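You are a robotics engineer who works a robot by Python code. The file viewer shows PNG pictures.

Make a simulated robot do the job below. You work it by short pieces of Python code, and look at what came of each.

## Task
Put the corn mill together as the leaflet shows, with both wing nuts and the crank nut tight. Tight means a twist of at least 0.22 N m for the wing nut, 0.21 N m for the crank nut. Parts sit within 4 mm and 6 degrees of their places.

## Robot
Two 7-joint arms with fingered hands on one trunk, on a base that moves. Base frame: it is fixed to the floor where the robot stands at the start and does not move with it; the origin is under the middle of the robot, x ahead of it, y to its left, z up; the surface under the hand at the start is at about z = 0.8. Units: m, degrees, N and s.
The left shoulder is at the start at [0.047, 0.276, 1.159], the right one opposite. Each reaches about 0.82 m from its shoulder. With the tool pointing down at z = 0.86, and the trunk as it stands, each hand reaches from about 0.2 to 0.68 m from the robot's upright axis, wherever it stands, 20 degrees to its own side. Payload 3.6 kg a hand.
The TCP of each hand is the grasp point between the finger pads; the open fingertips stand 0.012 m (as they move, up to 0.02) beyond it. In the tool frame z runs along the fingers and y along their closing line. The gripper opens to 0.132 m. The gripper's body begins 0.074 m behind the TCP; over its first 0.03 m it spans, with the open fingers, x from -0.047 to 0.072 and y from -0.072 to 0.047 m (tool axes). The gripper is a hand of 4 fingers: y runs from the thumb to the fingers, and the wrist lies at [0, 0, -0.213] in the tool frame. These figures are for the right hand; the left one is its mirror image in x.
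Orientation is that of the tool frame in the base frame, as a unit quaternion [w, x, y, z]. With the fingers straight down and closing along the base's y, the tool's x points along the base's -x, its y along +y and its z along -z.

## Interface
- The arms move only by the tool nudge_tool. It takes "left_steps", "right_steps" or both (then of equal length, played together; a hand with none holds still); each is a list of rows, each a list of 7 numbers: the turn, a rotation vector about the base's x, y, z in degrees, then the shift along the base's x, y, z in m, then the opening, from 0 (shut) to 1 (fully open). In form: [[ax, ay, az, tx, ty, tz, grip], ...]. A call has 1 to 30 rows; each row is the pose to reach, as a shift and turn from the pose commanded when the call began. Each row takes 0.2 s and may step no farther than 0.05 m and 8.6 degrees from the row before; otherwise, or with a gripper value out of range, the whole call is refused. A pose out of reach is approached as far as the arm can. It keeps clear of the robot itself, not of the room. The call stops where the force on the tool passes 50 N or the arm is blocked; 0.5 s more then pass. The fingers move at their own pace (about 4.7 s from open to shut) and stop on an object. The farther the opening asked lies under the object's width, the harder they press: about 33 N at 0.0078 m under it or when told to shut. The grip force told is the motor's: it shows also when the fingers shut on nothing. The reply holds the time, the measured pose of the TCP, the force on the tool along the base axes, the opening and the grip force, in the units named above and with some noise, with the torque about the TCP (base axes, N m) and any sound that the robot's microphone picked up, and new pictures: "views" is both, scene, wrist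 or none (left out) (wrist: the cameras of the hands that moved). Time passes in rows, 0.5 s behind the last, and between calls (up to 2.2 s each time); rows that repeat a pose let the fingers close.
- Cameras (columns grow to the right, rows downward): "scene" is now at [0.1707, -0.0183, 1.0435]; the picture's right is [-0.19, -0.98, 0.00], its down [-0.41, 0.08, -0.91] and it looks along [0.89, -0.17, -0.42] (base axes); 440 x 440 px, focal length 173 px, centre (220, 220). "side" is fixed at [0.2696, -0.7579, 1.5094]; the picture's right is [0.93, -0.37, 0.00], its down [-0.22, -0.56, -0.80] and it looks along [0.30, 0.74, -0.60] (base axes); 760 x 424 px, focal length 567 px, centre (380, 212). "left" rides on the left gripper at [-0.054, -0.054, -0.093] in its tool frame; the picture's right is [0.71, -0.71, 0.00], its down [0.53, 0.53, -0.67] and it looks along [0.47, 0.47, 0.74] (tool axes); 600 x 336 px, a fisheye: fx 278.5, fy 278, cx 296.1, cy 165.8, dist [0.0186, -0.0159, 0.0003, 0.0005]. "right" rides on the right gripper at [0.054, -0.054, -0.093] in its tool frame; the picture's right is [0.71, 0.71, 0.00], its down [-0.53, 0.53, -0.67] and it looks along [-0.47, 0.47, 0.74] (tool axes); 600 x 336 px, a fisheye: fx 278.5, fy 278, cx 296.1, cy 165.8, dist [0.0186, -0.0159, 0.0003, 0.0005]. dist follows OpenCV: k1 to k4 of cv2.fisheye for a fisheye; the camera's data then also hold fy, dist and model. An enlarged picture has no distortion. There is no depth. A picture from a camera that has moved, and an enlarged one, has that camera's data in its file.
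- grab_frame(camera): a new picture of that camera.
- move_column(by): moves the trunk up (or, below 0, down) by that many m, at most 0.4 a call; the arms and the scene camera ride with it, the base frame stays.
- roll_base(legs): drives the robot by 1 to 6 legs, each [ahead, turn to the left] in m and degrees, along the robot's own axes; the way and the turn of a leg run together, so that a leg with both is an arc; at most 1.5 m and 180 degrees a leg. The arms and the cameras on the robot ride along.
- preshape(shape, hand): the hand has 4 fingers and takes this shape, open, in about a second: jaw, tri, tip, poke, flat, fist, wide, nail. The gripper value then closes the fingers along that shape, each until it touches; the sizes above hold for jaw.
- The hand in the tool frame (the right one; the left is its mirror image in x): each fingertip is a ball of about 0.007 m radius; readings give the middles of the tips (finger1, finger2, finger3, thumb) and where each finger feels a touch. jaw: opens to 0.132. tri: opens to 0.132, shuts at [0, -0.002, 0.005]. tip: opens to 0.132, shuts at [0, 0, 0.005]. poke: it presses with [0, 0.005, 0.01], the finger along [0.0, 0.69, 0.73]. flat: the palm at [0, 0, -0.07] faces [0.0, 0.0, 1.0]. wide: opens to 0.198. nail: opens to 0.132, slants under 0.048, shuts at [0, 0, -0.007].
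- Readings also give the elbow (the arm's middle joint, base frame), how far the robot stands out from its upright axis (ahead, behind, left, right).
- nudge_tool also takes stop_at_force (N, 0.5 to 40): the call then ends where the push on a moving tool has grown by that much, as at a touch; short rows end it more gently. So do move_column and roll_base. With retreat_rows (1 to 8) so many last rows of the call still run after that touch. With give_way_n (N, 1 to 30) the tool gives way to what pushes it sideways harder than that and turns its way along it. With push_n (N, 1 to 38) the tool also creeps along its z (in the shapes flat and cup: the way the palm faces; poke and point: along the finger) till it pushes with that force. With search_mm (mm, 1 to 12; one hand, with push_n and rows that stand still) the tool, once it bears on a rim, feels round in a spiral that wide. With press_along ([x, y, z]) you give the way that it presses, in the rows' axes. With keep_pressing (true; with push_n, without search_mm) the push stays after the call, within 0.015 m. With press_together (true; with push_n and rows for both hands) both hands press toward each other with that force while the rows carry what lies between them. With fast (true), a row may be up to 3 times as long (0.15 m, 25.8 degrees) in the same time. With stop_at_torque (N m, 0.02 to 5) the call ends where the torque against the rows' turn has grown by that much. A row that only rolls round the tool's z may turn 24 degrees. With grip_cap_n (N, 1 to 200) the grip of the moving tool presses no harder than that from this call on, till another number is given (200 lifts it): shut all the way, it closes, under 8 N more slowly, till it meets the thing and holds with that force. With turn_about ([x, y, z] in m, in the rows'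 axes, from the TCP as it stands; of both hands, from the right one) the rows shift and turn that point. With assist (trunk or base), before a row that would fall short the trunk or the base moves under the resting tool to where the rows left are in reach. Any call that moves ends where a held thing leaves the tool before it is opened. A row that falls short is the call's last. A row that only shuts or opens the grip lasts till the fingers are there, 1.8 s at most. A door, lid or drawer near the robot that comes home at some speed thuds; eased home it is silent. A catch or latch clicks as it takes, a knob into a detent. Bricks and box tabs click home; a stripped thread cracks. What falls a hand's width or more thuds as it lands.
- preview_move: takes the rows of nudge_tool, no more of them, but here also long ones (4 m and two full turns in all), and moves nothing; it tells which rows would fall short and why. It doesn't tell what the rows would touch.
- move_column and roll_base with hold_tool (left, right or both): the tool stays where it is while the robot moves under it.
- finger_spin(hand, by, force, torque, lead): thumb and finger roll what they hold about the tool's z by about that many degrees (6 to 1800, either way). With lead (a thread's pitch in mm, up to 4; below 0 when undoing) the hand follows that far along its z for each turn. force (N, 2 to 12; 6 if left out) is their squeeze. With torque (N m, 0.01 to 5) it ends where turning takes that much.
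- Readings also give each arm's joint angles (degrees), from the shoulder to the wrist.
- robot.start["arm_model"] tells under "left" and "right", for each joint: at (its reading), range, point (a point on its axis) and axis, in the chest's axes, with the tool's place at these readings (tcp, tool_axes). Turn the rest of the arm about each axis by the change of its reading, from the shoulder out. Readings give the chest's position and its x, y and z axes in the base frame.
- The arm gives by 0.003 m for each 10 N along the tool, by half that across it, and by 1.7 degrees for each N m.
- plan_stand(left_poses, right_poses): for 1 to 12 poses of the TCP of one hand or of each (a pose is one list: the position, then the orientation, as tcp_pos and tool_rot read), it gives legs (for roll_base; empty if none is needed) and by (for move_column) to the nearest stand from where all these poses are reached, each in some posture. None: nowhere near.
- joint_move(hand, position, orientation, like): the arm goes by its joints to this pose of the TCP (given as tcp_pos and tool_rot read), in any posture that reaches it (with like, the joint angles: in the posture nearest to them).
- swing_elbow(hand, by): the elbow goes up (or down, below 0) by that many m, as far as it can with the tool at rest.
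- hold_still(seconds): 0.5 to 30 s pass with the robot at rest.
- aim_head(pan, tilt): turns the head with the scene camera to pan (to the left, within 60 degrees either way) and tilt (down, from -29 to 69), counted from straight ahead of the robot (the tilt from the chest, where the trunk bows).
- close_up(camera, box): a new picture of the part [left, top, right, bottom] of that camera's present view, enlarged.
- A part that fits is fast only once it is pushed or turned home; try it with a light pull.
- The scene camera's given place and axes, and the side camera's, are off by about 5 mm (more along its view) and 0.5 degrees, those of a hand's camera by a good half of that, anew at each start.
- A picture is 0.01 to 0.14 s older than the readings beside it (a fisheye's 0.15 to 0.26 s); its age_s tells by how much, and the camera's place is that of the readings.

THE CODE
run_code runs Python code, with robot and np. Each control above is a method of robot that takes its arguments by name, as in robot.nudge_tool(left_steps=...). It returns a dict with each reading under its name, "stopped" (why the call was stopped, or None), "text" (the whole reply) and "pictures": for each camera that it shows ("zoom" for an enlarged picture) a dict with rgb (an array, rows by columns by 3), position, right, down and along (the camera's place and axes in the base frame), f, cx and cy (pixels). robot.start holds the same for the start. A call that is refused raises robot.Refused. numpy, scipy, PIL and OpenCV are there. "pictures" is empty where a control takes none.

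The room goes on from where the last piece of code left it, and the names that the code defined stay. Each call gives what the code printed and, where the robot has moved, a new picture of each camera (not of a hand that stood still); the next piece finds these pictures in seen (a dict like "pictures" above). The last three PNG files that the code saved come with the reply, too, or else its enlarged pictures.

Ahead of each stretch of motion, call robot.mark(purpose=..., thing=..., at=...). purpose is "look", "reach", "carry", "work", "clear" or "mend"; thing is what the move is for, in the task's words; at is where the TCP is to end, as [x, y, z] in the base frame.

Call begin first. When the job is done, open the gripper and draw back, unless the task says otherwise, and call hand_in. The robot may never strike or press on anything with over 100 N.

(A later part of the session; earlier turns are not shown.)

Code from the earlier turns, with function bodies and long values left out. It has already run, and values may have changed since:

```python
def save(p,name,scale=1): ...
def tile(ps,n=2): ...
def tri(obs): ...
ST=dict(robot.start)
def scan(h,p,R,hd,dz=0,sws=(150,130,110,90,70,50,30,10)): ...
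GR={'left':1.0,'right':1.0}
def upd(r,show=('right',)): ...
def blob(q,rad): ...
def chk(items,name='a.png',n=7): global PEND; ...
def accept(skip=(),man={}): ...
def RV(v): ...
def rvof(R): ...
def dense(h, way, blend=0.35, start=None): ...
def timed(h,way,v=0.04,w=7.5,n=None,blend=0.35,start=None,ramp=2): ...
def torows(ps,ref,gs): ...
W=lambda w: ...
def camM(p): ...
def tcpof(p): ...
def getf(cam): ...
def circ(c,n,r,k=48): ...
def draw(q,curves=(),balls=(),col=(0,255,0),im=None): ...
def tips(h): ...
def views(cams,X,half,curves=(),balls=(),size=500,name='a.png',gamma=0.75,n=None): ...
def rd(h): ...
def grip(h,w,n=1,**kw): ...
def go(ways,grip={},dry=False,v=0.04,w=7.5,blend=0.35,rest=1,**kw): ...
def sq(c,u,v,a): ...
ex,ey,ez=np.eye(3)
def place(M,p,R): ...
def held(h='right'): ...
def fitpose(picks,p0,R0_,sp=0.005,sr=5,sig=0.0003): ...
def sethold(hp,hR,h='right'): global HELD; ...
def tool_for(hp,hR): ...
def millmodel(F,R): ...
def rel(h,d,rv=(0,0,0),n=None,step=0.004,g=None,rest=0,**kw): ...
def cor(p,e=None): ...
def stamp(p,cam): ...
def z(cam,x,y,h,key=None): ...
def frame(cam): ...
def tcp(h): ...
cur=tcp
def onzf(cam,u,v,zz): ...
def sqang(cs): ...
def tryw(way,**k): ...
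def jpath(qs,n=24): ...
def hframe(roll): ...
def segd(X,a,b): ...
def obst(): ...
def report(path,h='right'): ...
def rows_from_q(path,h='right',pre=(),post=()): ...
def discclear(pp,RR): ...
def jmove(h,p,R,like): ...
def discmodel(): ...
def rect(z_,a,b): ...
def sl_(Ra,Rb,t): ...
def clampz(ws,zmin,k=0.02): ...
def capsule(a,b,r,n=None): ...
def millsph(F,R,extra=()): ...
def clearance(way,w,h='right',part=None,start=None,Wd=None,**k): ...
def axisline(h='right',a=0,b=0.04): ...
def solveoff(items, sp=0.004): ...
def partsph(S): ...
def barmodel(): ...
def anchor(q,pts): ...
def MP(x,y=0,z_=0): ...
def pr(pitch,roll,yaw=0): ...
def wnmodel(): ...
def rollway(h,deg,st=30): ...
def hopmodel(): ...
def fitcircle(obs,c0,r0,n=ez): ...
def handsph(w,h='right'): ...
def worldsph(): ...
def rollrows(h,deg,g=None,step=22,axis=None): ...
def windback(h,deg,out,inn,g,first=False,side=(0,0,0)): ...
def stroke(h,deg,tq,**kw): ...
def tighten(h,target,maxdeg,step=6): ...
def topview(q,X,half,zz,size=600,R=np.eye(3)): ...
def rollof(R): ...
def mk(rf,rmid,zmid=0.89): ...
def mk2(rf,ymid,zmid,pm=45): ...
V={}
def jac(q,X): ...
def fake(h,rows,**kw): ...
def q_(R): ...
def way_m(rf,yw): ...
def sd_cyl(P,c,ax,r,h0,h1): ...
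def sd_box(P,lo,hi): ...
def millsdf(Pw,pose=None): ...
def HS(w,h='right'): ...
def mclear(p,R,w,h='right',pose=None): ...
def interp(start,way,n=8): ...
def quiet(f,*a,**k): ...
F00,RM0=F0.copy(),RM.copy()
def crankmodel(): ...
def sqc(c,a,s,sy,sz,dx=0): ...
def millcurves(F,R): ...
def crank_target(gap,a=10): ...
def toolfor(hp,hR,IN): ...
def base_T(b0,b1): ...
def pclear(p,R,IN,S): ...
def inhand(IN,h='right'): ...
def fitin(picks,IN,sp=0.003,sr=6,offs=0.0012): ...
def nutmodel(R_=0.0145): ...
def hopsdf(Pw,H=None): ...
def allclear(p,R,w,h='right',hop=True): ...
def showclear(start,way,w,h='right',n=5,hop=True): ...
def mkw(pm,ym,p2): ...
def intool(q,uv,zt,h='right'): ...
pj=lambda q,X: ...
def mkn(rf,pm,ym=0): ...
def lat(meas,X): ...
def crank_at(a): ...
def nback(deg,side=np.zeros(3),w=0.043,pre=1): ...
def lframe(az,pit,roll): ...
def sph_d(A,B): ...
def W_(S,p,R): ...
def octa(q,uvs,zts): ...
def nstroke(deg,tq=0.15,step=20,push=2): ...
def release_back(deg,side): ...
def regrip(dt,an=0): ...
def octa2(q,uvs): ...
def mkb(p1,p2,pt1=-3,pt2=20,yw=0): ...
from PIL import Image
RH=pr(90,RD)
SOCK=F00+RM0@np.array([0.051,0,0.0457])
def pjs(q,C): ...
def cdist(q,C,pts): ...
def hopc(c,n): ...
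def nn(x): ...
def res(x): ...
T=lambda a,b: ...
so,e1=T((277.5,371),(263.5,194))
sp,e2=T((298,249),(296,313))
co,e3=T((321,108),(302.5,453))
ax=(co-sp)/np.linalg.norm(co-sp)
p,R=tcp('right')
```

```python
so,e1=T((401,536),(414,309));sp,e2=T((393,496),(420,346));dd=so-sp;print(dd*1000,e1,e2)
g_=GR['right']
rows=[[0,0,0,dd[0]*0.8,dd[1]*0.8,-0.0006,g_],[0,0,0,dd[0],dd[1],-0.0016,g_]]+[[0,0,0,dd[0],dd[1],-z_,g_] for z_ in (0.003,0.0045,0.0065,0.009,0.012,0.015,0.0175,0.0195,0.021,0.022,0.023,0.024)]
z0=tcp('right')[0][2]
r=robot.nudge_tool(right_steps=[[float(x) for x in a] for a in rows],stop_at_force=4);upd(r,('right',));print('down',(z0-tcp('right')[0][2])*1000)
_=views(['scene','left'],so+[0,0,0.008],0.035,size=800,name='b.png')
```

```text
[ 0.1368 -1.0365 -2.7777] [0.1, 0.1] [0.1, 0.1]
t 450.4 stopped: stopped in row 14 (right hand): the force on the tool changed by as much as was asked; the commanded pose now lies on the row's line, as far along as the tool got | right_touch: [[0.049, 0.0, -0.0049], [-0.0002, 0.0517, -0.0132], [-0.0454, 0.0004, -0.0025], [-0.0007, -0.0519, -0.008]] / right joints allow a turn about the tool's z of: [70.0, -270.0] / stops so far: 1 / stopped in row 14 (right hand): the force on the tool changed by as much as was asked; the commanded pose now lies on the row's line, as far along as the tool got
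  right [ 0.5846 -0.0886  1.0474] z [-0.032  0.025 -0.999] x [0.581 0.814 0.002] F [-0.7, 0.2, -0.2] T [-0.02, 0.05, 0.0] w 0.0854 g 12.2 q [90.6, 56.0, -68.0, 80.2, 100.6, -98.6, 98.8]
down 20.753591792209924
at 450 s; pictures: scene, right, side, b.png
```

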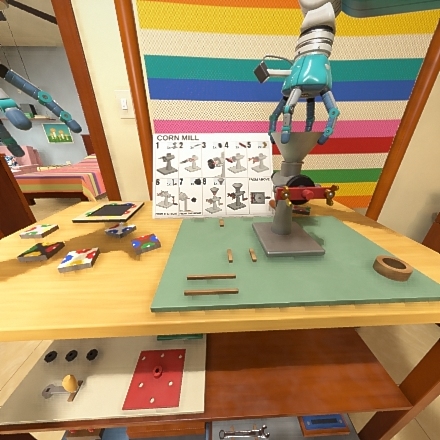

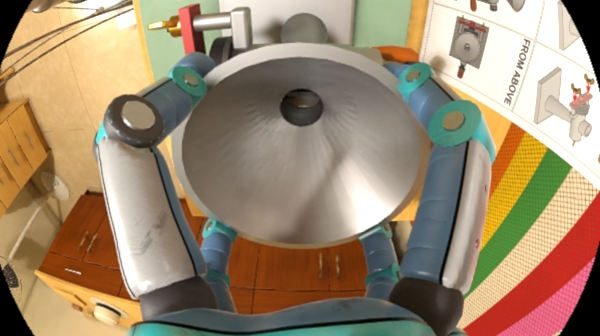

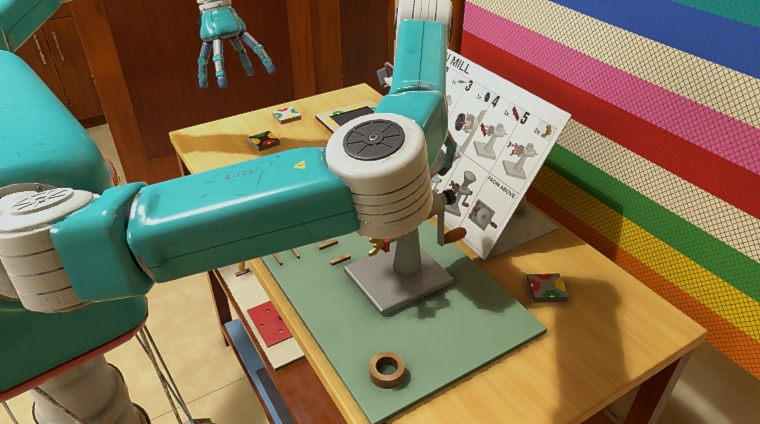

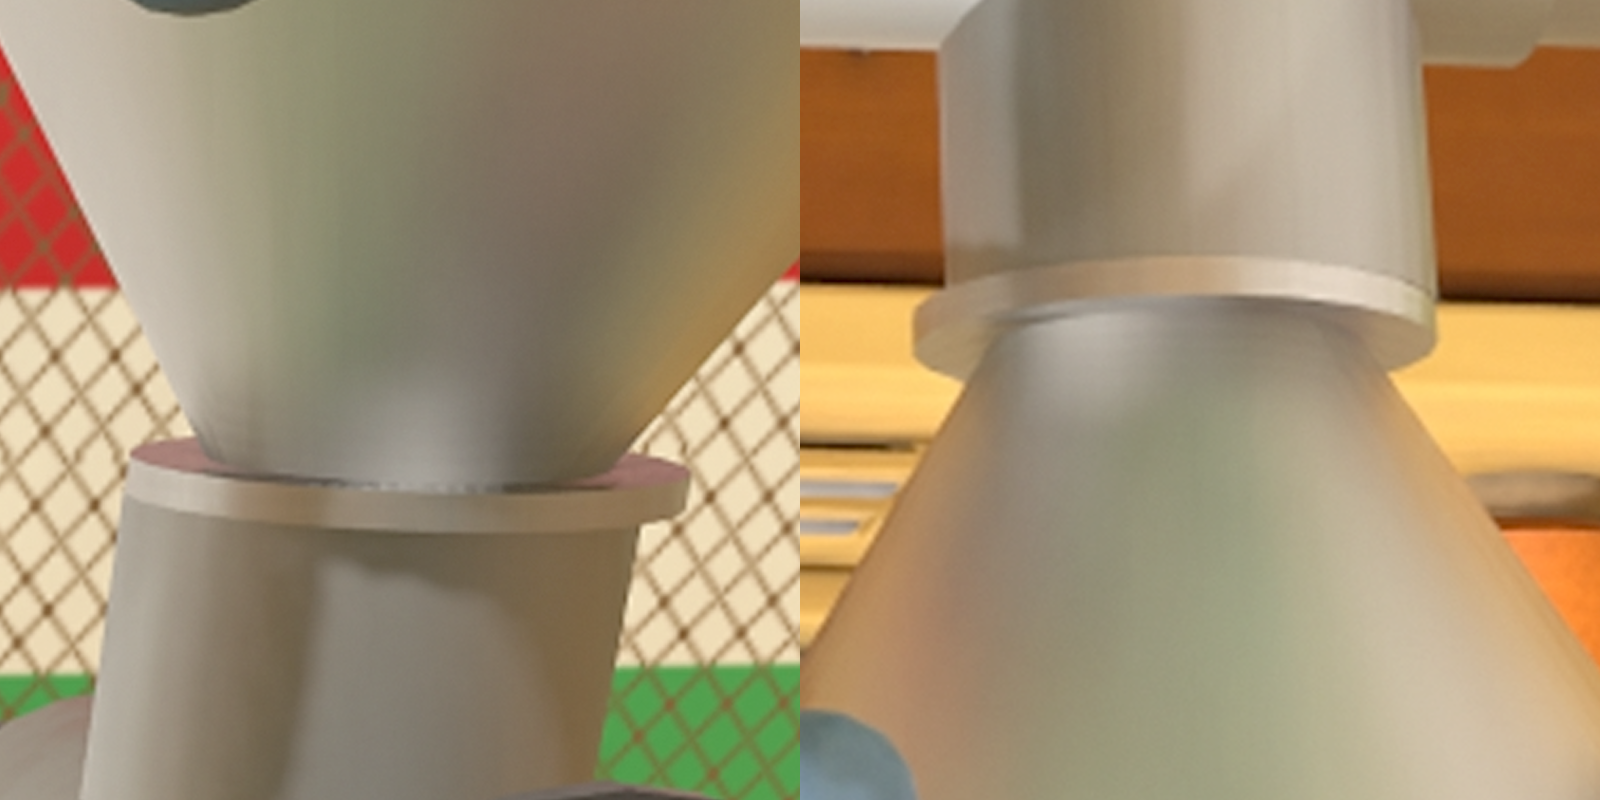

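```python
so2,e1=T((384,502),(392,312));co,e2=T((405.5,503),(376,313));dd=so2-co;print(dd*1000,e1,e2)
robot.mark(purpose='work',thing='hopper',at=[float(x) for x in tcp('right')[0]+[dd[0],dd[1],-0.002]])
z0=tcp('right')[0][2]
rows=[[0,0,0,dd[0]*0.5,dd[1]*0.5,0,g_],[0,0,0,dd[0],dd[1],0,g_]]+[[0,0,0,dd[0],dd[1],-z_,g_] for z_ in (0.0008,0.0016,0.0024,0.003,0.003,0.003)]
r=robot.nudge_tool(right_steps=[[float(x) for x in a] for a in rows],stop_at_force=12);upd(r,('right',));print('down',(z0-tcp('right')[0][2])*1000,ST['right_fingertips'])
_=views(['scene','left'],so+[0,0,0.008],0.035,size=800,name='b.png')
```

```text
[0.849  1.5925 0.0689] [0.5, 0.5] [0.4, 0.4]
t 452.5 stopped: None | left_mean force: [-0.16, -0.22, 0.02] / right_mean force: [-0.04, -1.43, 4.85] / right_touch: [[0.0476, 0.0007, -0.0042], [0.0001, 0.0521, -0.0126], [-0.0452, -0.0001, -0.001], [-0.0001, -0.0512, -0.0089]] / right joints allow a turn about the tool's z of: [70.0, -270.0] / stops so far: 1
  right [ 0.5852 -0.0854  1.0473] z [-0.034  0.027 -0.999] x [0.581 0.814 0.002] F [-1.9, -1.6, 4.3] T [0.02, 0.02, 0.01] w 0.0848 g 11.7 q [90.6, 55.4, -68.0, 79.3, 100.5, -98.6, 98.5]
down 0.090010532745044 [[0.0477, -0.0001, 0.0053], [-0.0005, 0.0475, 0.0048], [-0.0467, -0.0004, 0.0052], [0.0002, -0.0551, 0.0055]]
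at 452 s; pictures: scene, side, b.png
```

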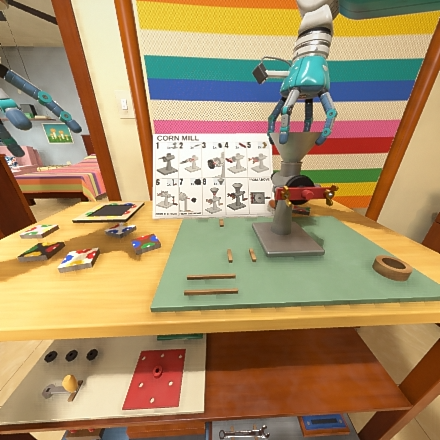

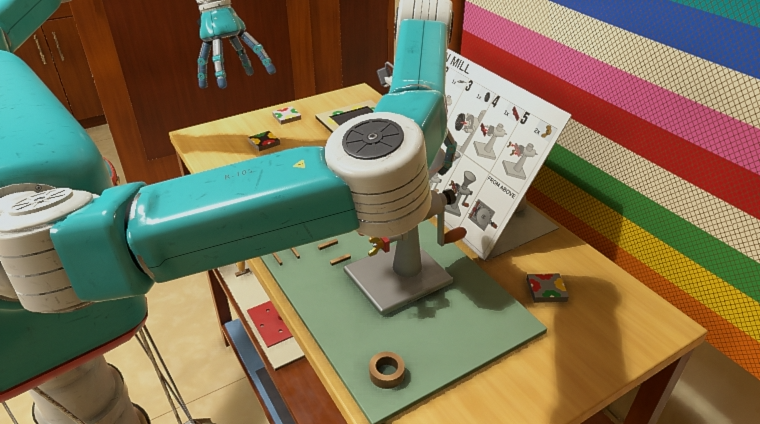

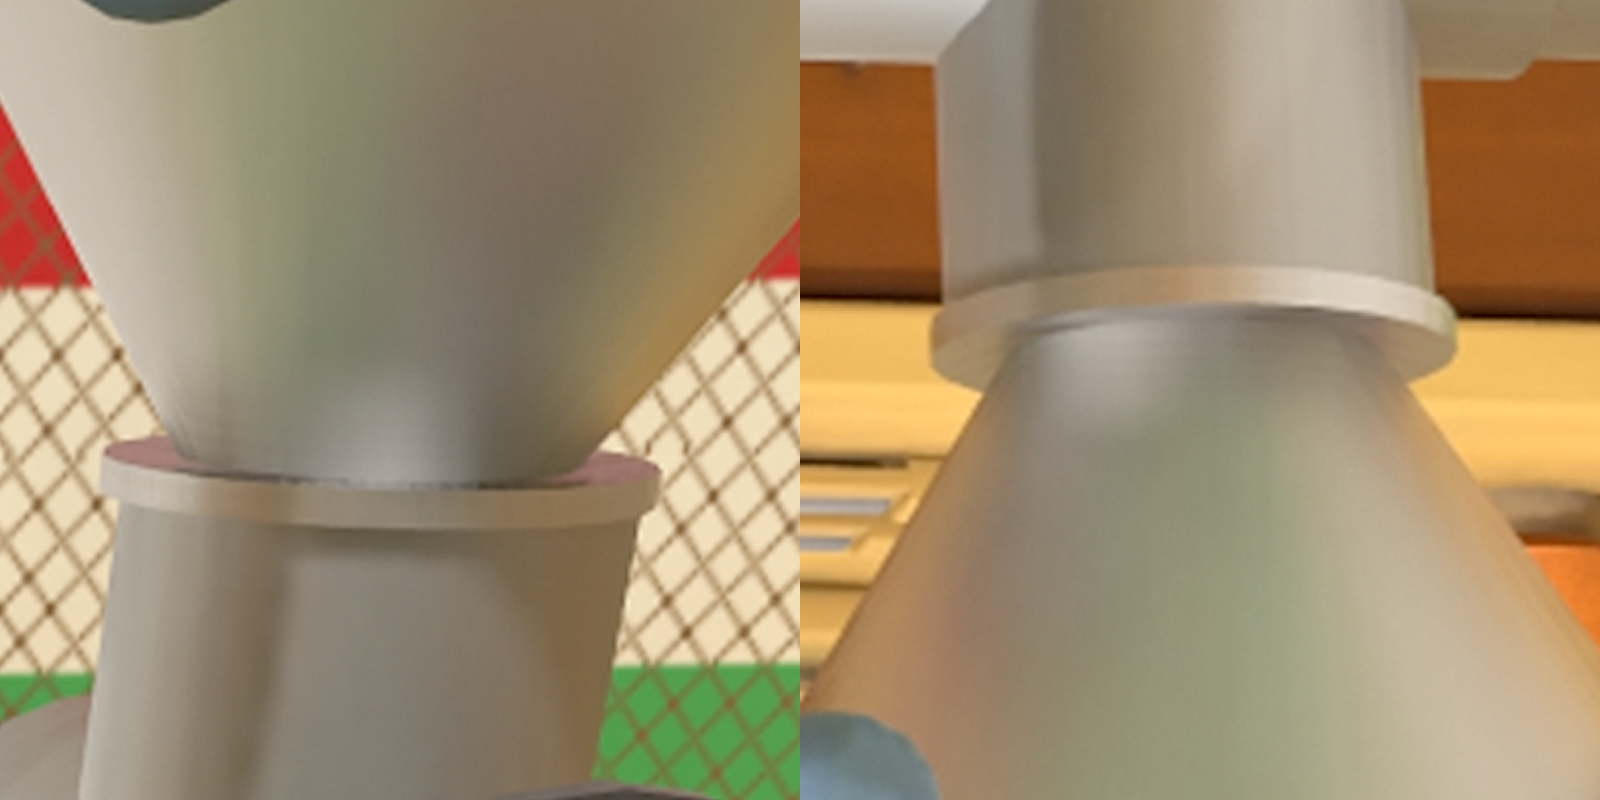

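```python
z0=tcp('right')[0][2]
r=rel('right',[0,0,-0.003],step=0.001,rest=2,stop_at_force=10);print('dz',(tcp('right')[0][2]-z0)*1000)
i1=views(['scene','left'],so+[0,0,0.008],0.035,size=500,name=None)
r=rel('right',[0,0,0.008],step=0.0016,rest=3);print('dz',(tcp('right')[0][2]-z0)*1000)
i2=views(['scene','left'],so+[0,0,0.008],0.035,size=500,name=None)
save(tile(i1+i2,2),'b.png')
```

```text
t 454.0 stopped: None | left_mean force: [-0.2, -0.11, -0.02] / right_mean force: [-1.66, -1.2, 8.23] / right_touch: [[0.0519, -0.0004, -0.0123], [0.0006, 0.0526, -0.0139], [-0.051, -0.0001, -0.0132], [0.0, -0.0508, -0.0104]] / right joints allow a turn about the tool's z of: [70.0, -270.0] / stops so far: 1
  right [ 0.5853 -0.0861  1.0445] z [-0.031  0.031 -0.999] x [0.581 0.814 0.007] F [-1.3, 0.1, 6.9] T [0.05, 0.04, 0.01] w 0.0842 g 12.3 q [90.4, 55.5, -67.9, 79.5, 100.4, -98.3, 98.4]
dz -2.8100204521994687
t 456.1 stopped: None | left_mean force: [-0.04, -0.08, 0.24] / right_mean force: [0.48, -0.39, -1.29] / right_touch: [[0.0522, 0.001, -0.0114], [0.0002, 0.0522, -0.0143], [-0.043, 0.0006, 0.0004], [0.0004, -0.051, -0.0088]] / right joints allow a turn about the tool's z of: [70.0, -270.0] / stops so far: 1
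  right [ 0.5867 -0.0845  1.0489] z [-0.033  0.025 -0.999] x [0.581 0.814 0.001] F [0.0, -0.2, -0.4] T [-0.02, -0.01, -0.03] w 0.0844 g 12.0 q [90.9, 55.3, -67.8, 79.1, 100.4, -99.0, 98.4]
dz 1.6131410121049683
at 456 s; pictures: scene, side, b.png
```

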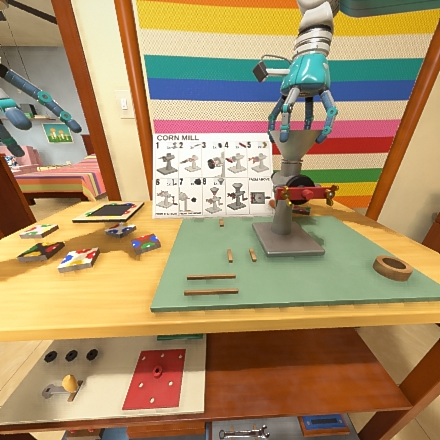

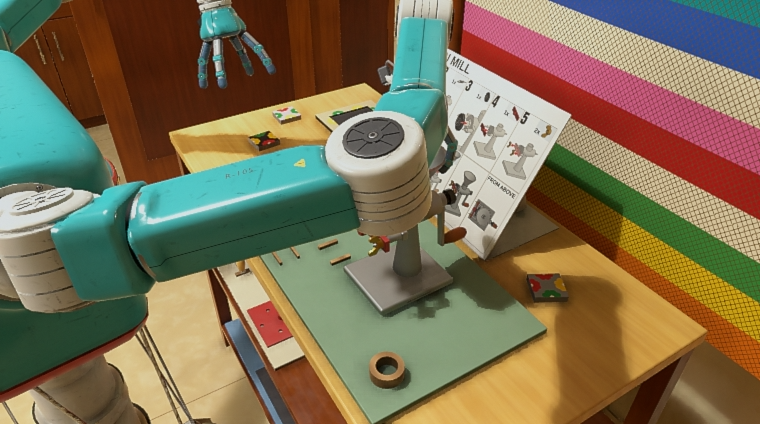

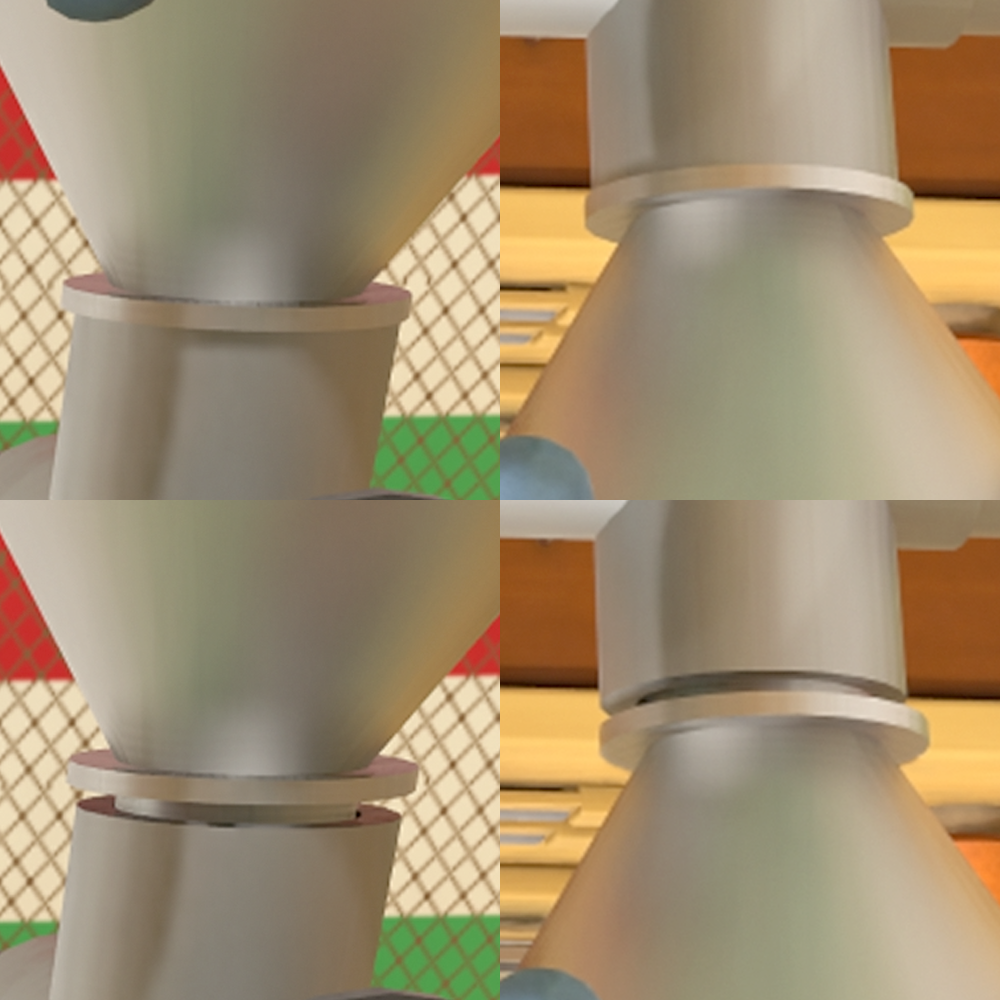

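```python
robot.mark(purpose='work',thing='hopper',at=[float(x) for x in tcp('right')[0]+[0,0,-0.004]])
r=rel('right',[-0.0004,0.0003,-0.006],step=0.0012,rest=2,stop_at_force=8)
i1=views(['scene','left'],so+[0,0,0.008],0.035,size=500,name=None)
robot.mark(purpose='clear',thing='hopper',at=[0.46,-0.27,1.08])
r=grip('right',0.132,2)
print({k:r[k] for k in r if 'touch' in k})
i2=views(['scene','left'],so+[0,0,0.008],0.035,size=500,name=None)
save(tile(i1+i2,2),'b.png')
```

```text
t 458.2 stopped: None | left_mean force: [-0.25, 0.08, 0.05] / right_mean force: [0.16, -1.07, 5.77] / right_touch: [[0.0518, -0.0005, -0.0115], [0.0006, 0.052, -0.0146], [-0.0512, 0.0006, -0.0131], [-0.0004, -0.0508, -0.0092]] / right joints allow a turn about the tool's z of: [70.0, -270.0] / stops so far: 1
  right [ 0.5857 -0.0858  1.0461] z [-0.032  0.029 -0.999] x [0.582 0.813 0.005] F [0.1, -1.7, 5.3] T [0.05, 0.04, 0.0] w 0.0838 g 11.5 q [90.3, 55.5, -67.7, 79.6, 100.2, -98.5, 98.6]
t 460.4 stopped: None | left_mean force: [0.05, 0.04, 0.09] / right_mean force: [0.08, -0.09, 0.15] / right joints allow a turn about the tool's z of: [70.0, -270.0] / stops so far: 1
  right [ 0.5857 -0.0854  1.0458] z [-0.033  0.029 -0.999] x [0.582 0.813 0.004] F [0.1, -0.2, -0.3] T [0.02, 0.05, -0.02] w 0.1316 g 0.1 q [90.3, 55.4, -67.7, 79.6, 100.2, -98.5, 98.7]
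  tips [[0.0727, 0.0001, 0.0051], [-0.0001, 0.0731, 0.005], [-0.0729, -0.0001, 0.0063], [-0.0005, -0.0724, 0.0039]]
{}
at 460 s; pictures: scene, right, side, b.png
```

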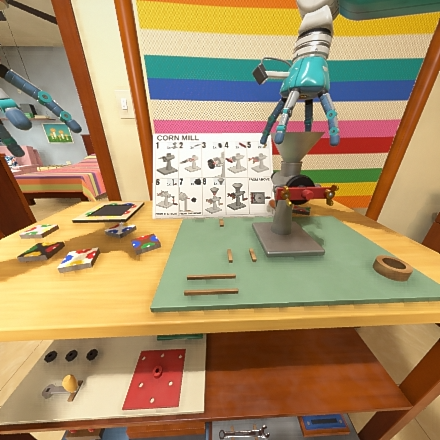

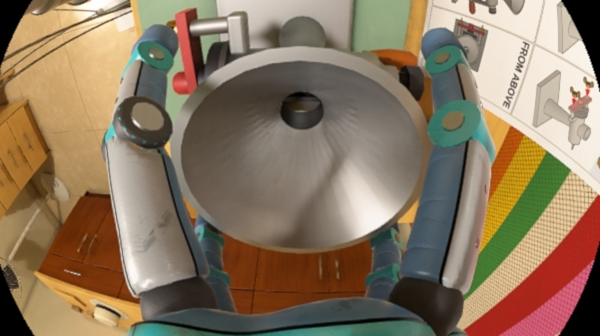

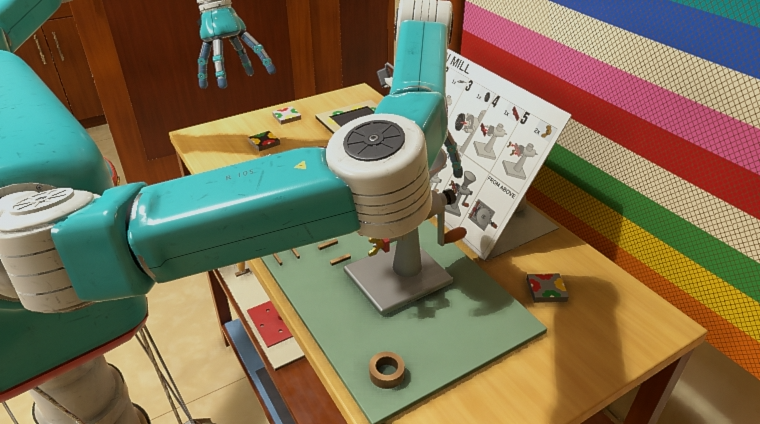

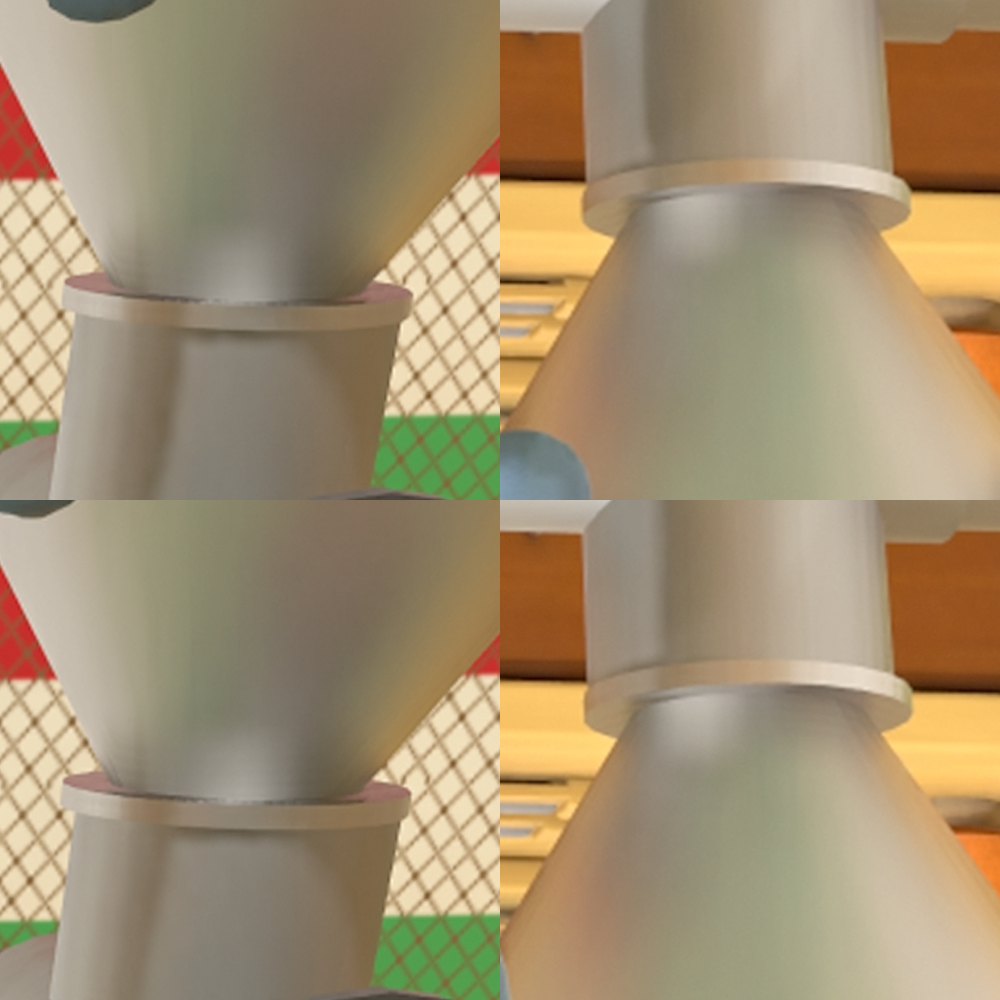

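```python
p,R=tcp('right');HN=np.array([so[0],so[1],1.0605])
end=np.array([0.47,-0.30,1.11])
way=[(p+[0,0,0.058],R),(p+[-0.025,-0.045,0.068],RH),(end,RH)]
ok=go({'right':way},dry=True)
fine=timed('right',way,0.001,7.5,None,0.35)
P=np.array([p]+[a for a,b in fine]);sl=np.r_[0,np.cumsum(np.linalg.norm(np.diff(P,axis=0),axis=1))];L=sl[-1]
ss=[];s_=0
while s_<L-1e-4:
    st=min(0.007 if s_<0.028 else 0.007+0.5*(s_-0.024),0.03,0.012+0.4*(L-s_)); s_=min(L,s_+st); ss.append(s_)
ps=[fine[min(len(fine)-1,max(0,np.searchsorted(sl,s_)-1))] for s_ in ss];ps[-1]=fine[-1];ps+=[ps[-1]]
S=HS(0.132);print(len(ps),[int(1000*(hopsdf(a+S[:,:3]@b.T,HN)-S[:,3]).min()) for a,b in ps])
if ok:
    robot.mark(purpose='clear',thing='hopper',at=[float(x) for x in end])
    r=robot.nudge_tool(right_steps=torows(ps,cur('right'),[1.0]*len(ps)));upd(r,('right',))
    _=views(['scene','side','left','right'],SOCK+[-0.005,0,-0.05],0.15,size=750,name='b.png')
    _=views(['scene','side','left','right'],F00+RM0@np.array([-0.025,0,0]),0.07,size=750,name='c.png')
    _=views(['side','left','right'],F00+RM0@np.array([0.115,0,-0.01]),0.04,size=560,name='a.png')
```

```text
10 rows: every row is in reach
16 [11, 10, 9, 10, 15, 25, 34, 38, 39, 39, 39, 53, 75, 101, 116, 116]
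t 463.9 stopped: None | right joints allow a turn about the tool's z of: [80.0, -260.0] / stops so far: 1
  right [ 0.4679 -0.3015  1.106 ] z [ 0.002 -0.008 -1.   ] x [ 0.59   0.807 -0.005] F [0.7, 0.1, 0.1] T [0.02, 0.01, -0.02] w 0.1316 g 0.1 q [88.8, 100.9, -63.9, 114.9, 114.0, -101.2, 92.1]
at 464 s; pictures: scene, right, side, b.png, c.png, a.png
```

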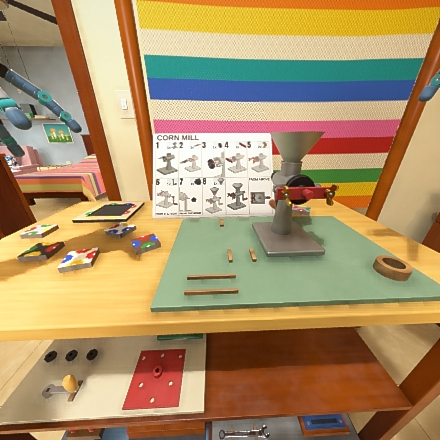

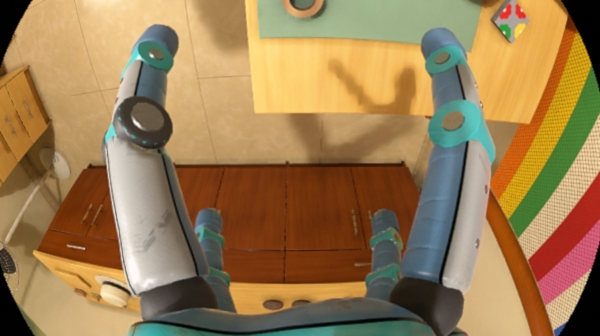

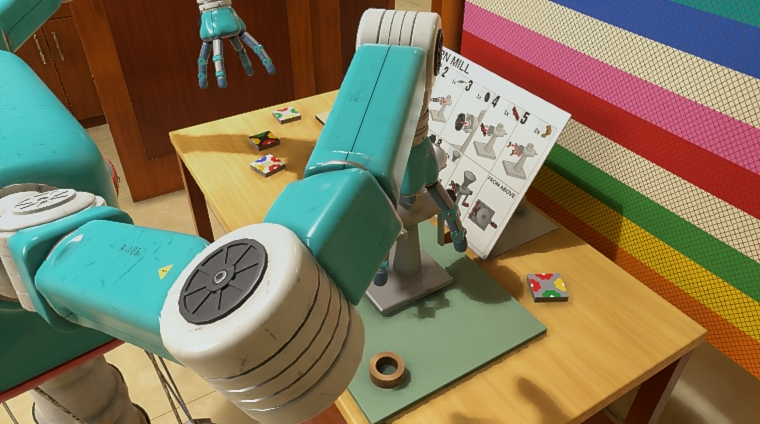

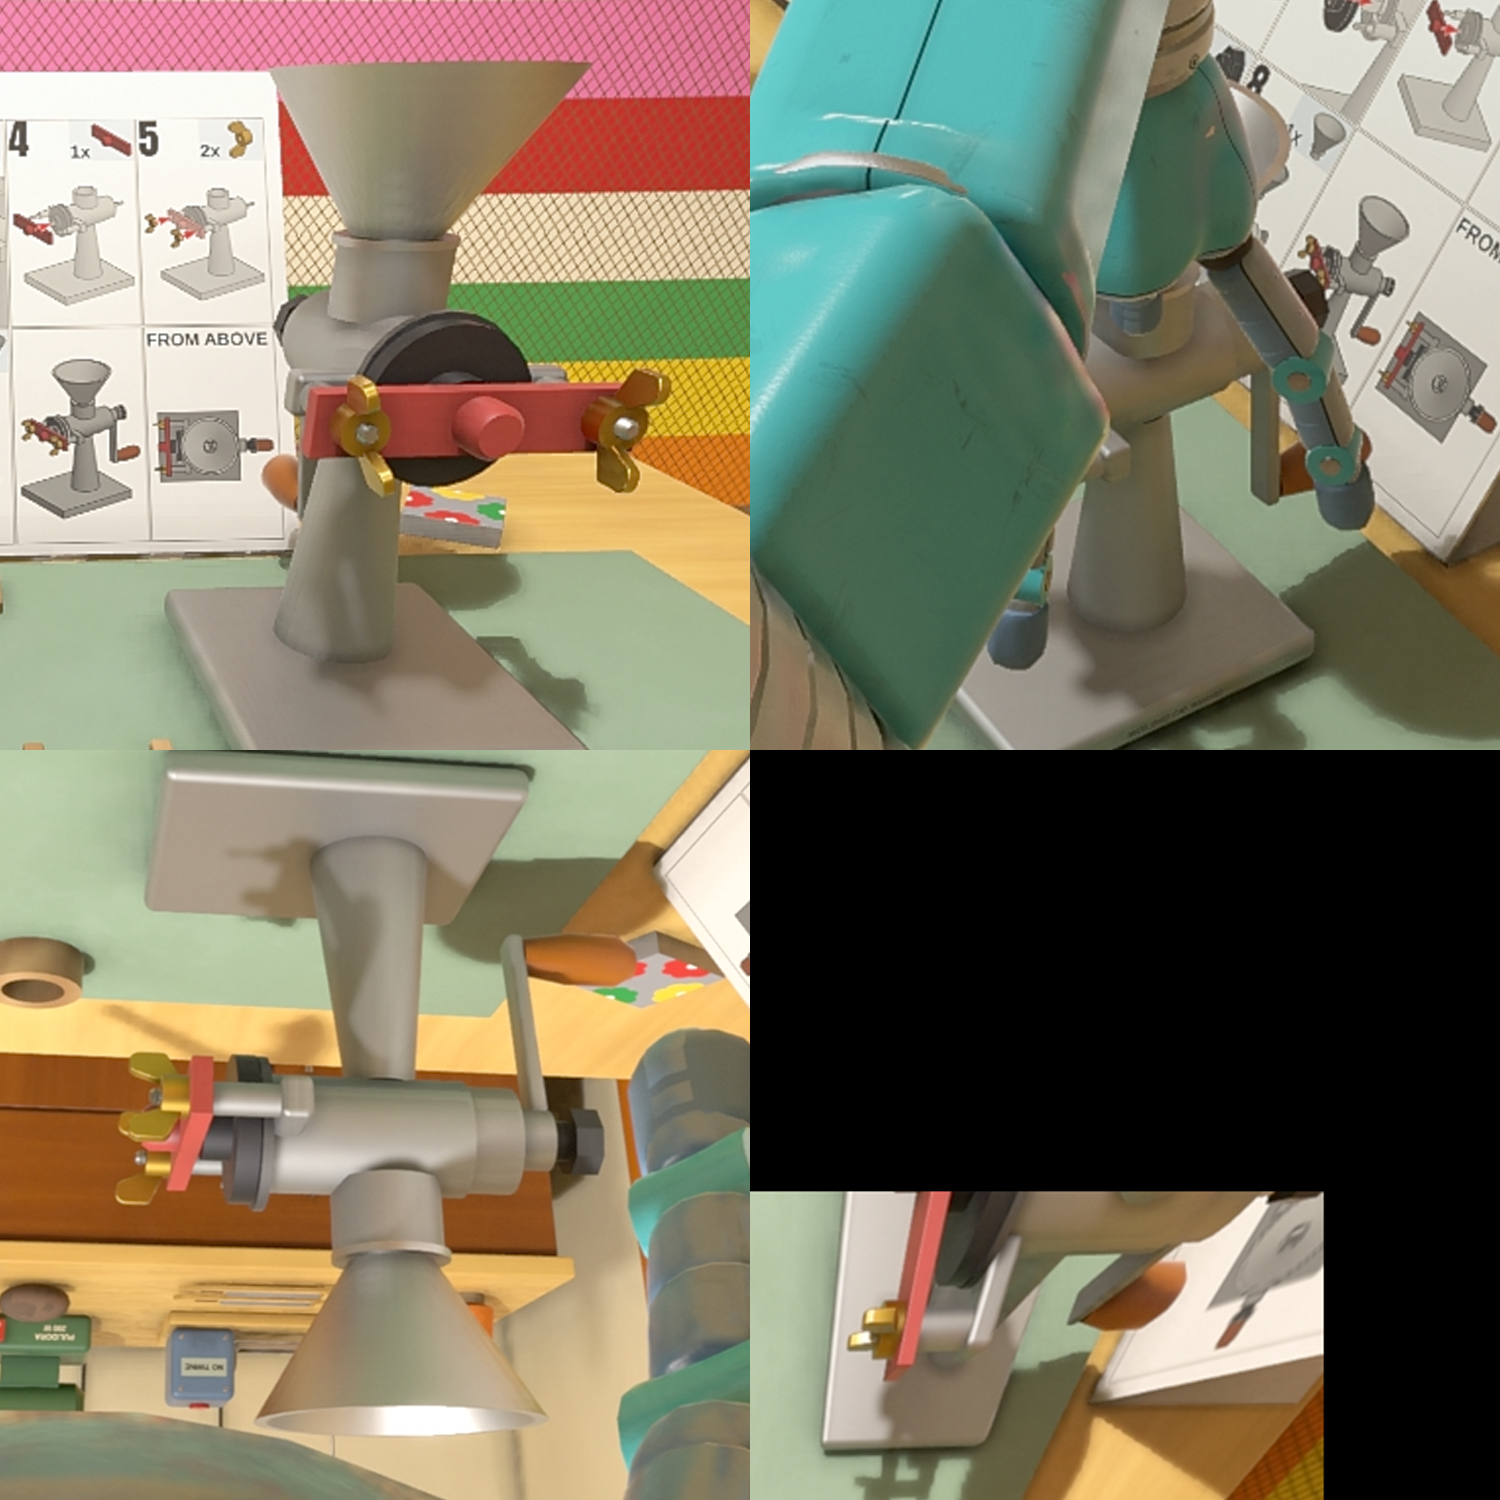

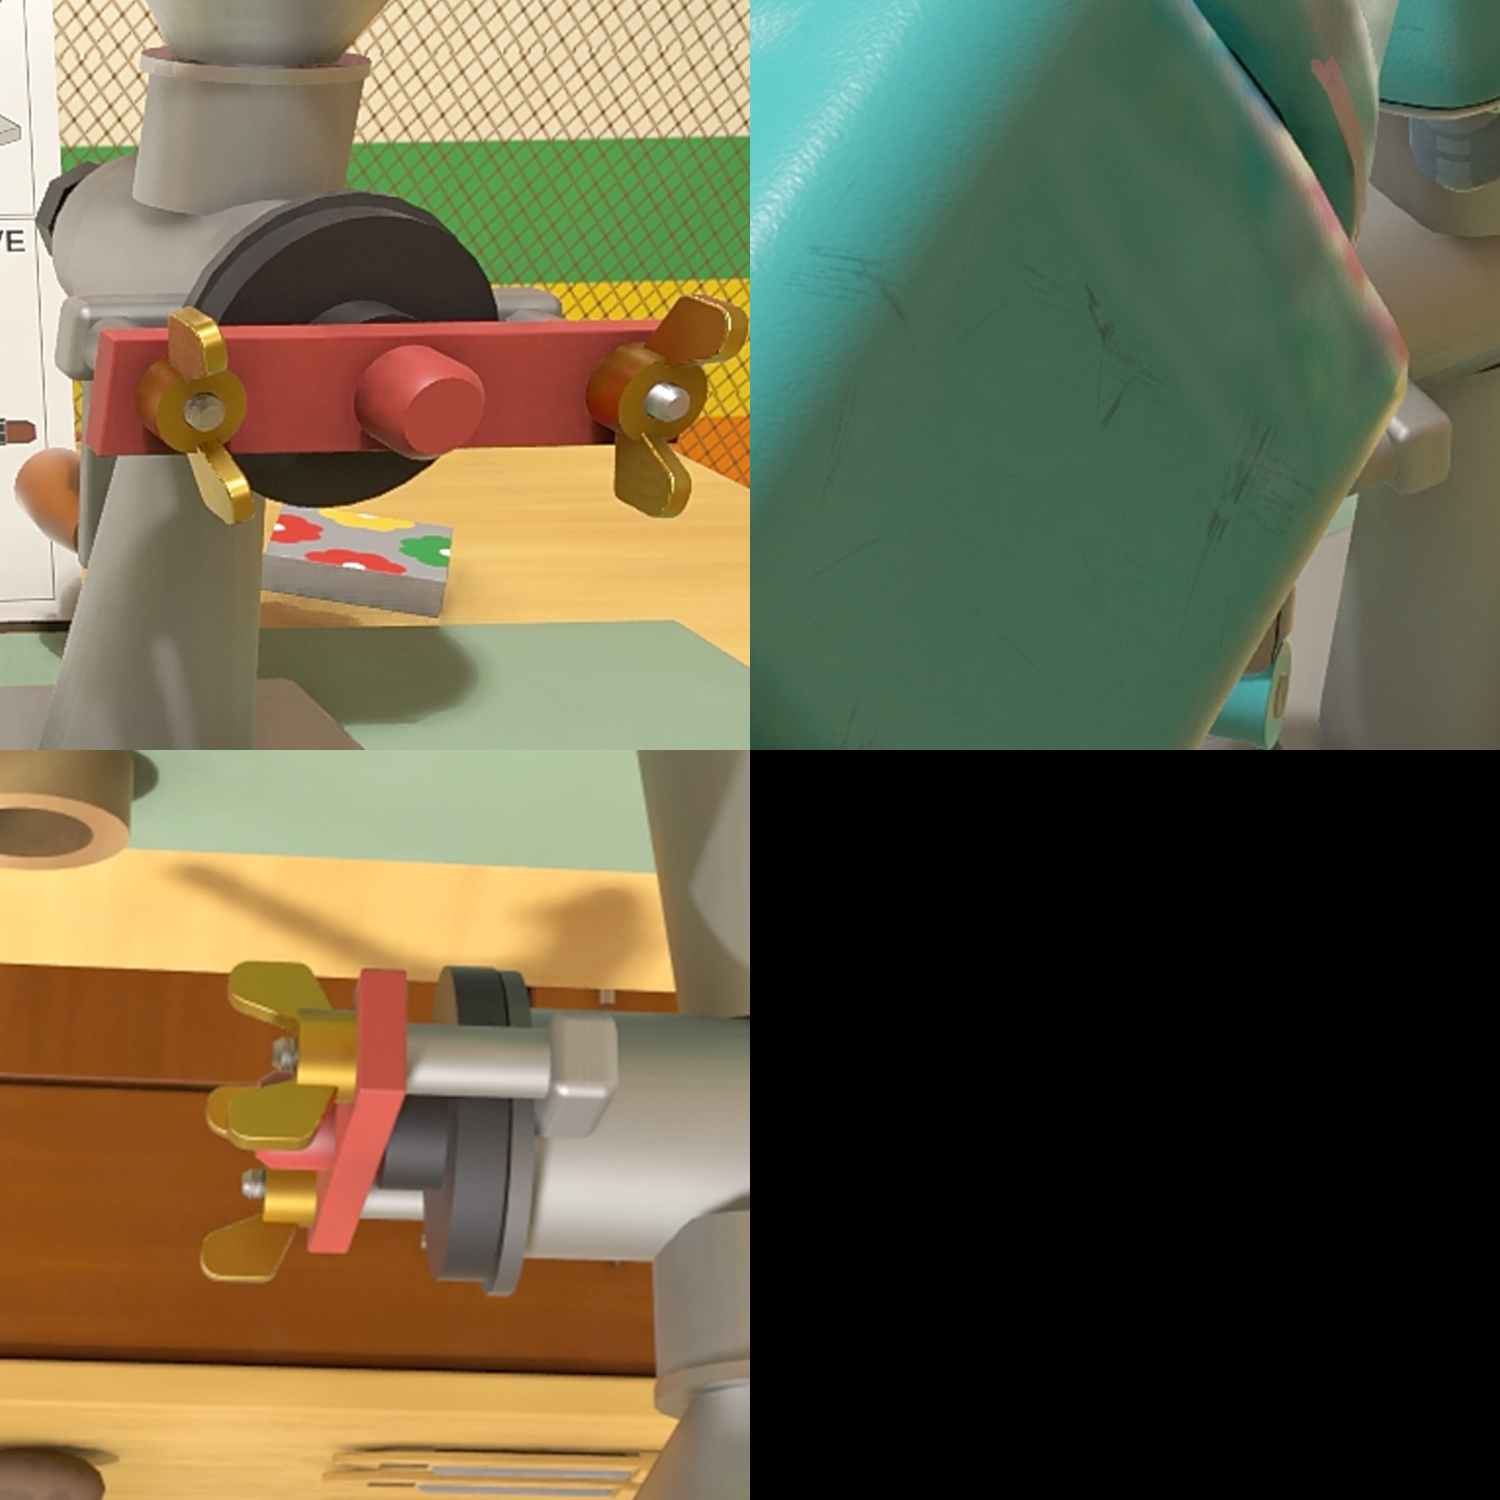

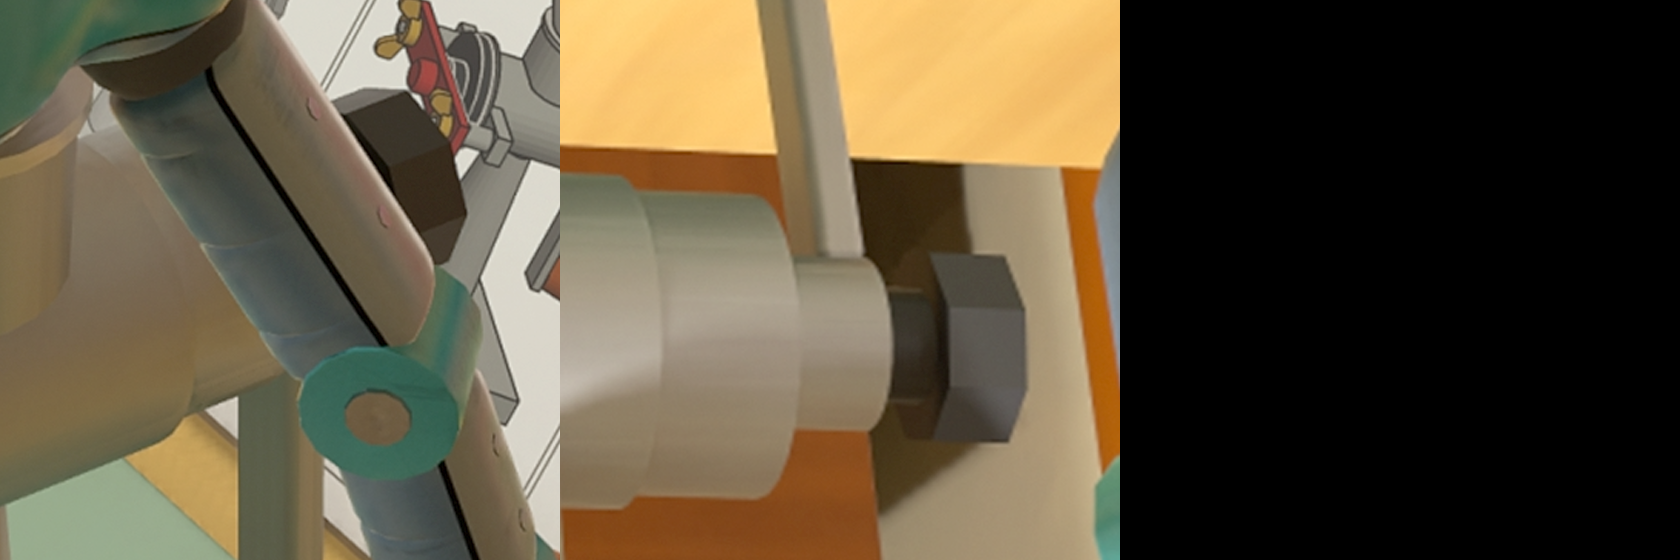

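```python
X=F00+RM0@np.array([0.109,0,-0.04])
cv=[np.array([F00+RM0@np.array([0.109,0,0]),F00+RM0@np.array([0.109,0.085*np.sin(np.radians(a)),-0.085*np.cos(np.radians(a))])])+(so-SOCK) for a in (-6,0,6)]
_=views(['scene','side','left'],X,0.06,curves=cv,size=560,name='a.png')
s0=robot.start['pictures']['side']['rgb'];s1=robot.grab_frame(camera='side')['pictures']['side']['rgb']
Image.fromarray(np.vstack([s0,s1])).resize((1140,1272),Image.LANCZOS).save('b.png')
_=views(['scene','left'],so+[0,0,0.03],0.07,curves=[circ(so+[0,0,0.062],ez,0.053),circ(so,ez,0.023)],size=750,name='c.png')
```

```text
at 464 s; pictures: a.png, b.png, c.png
```

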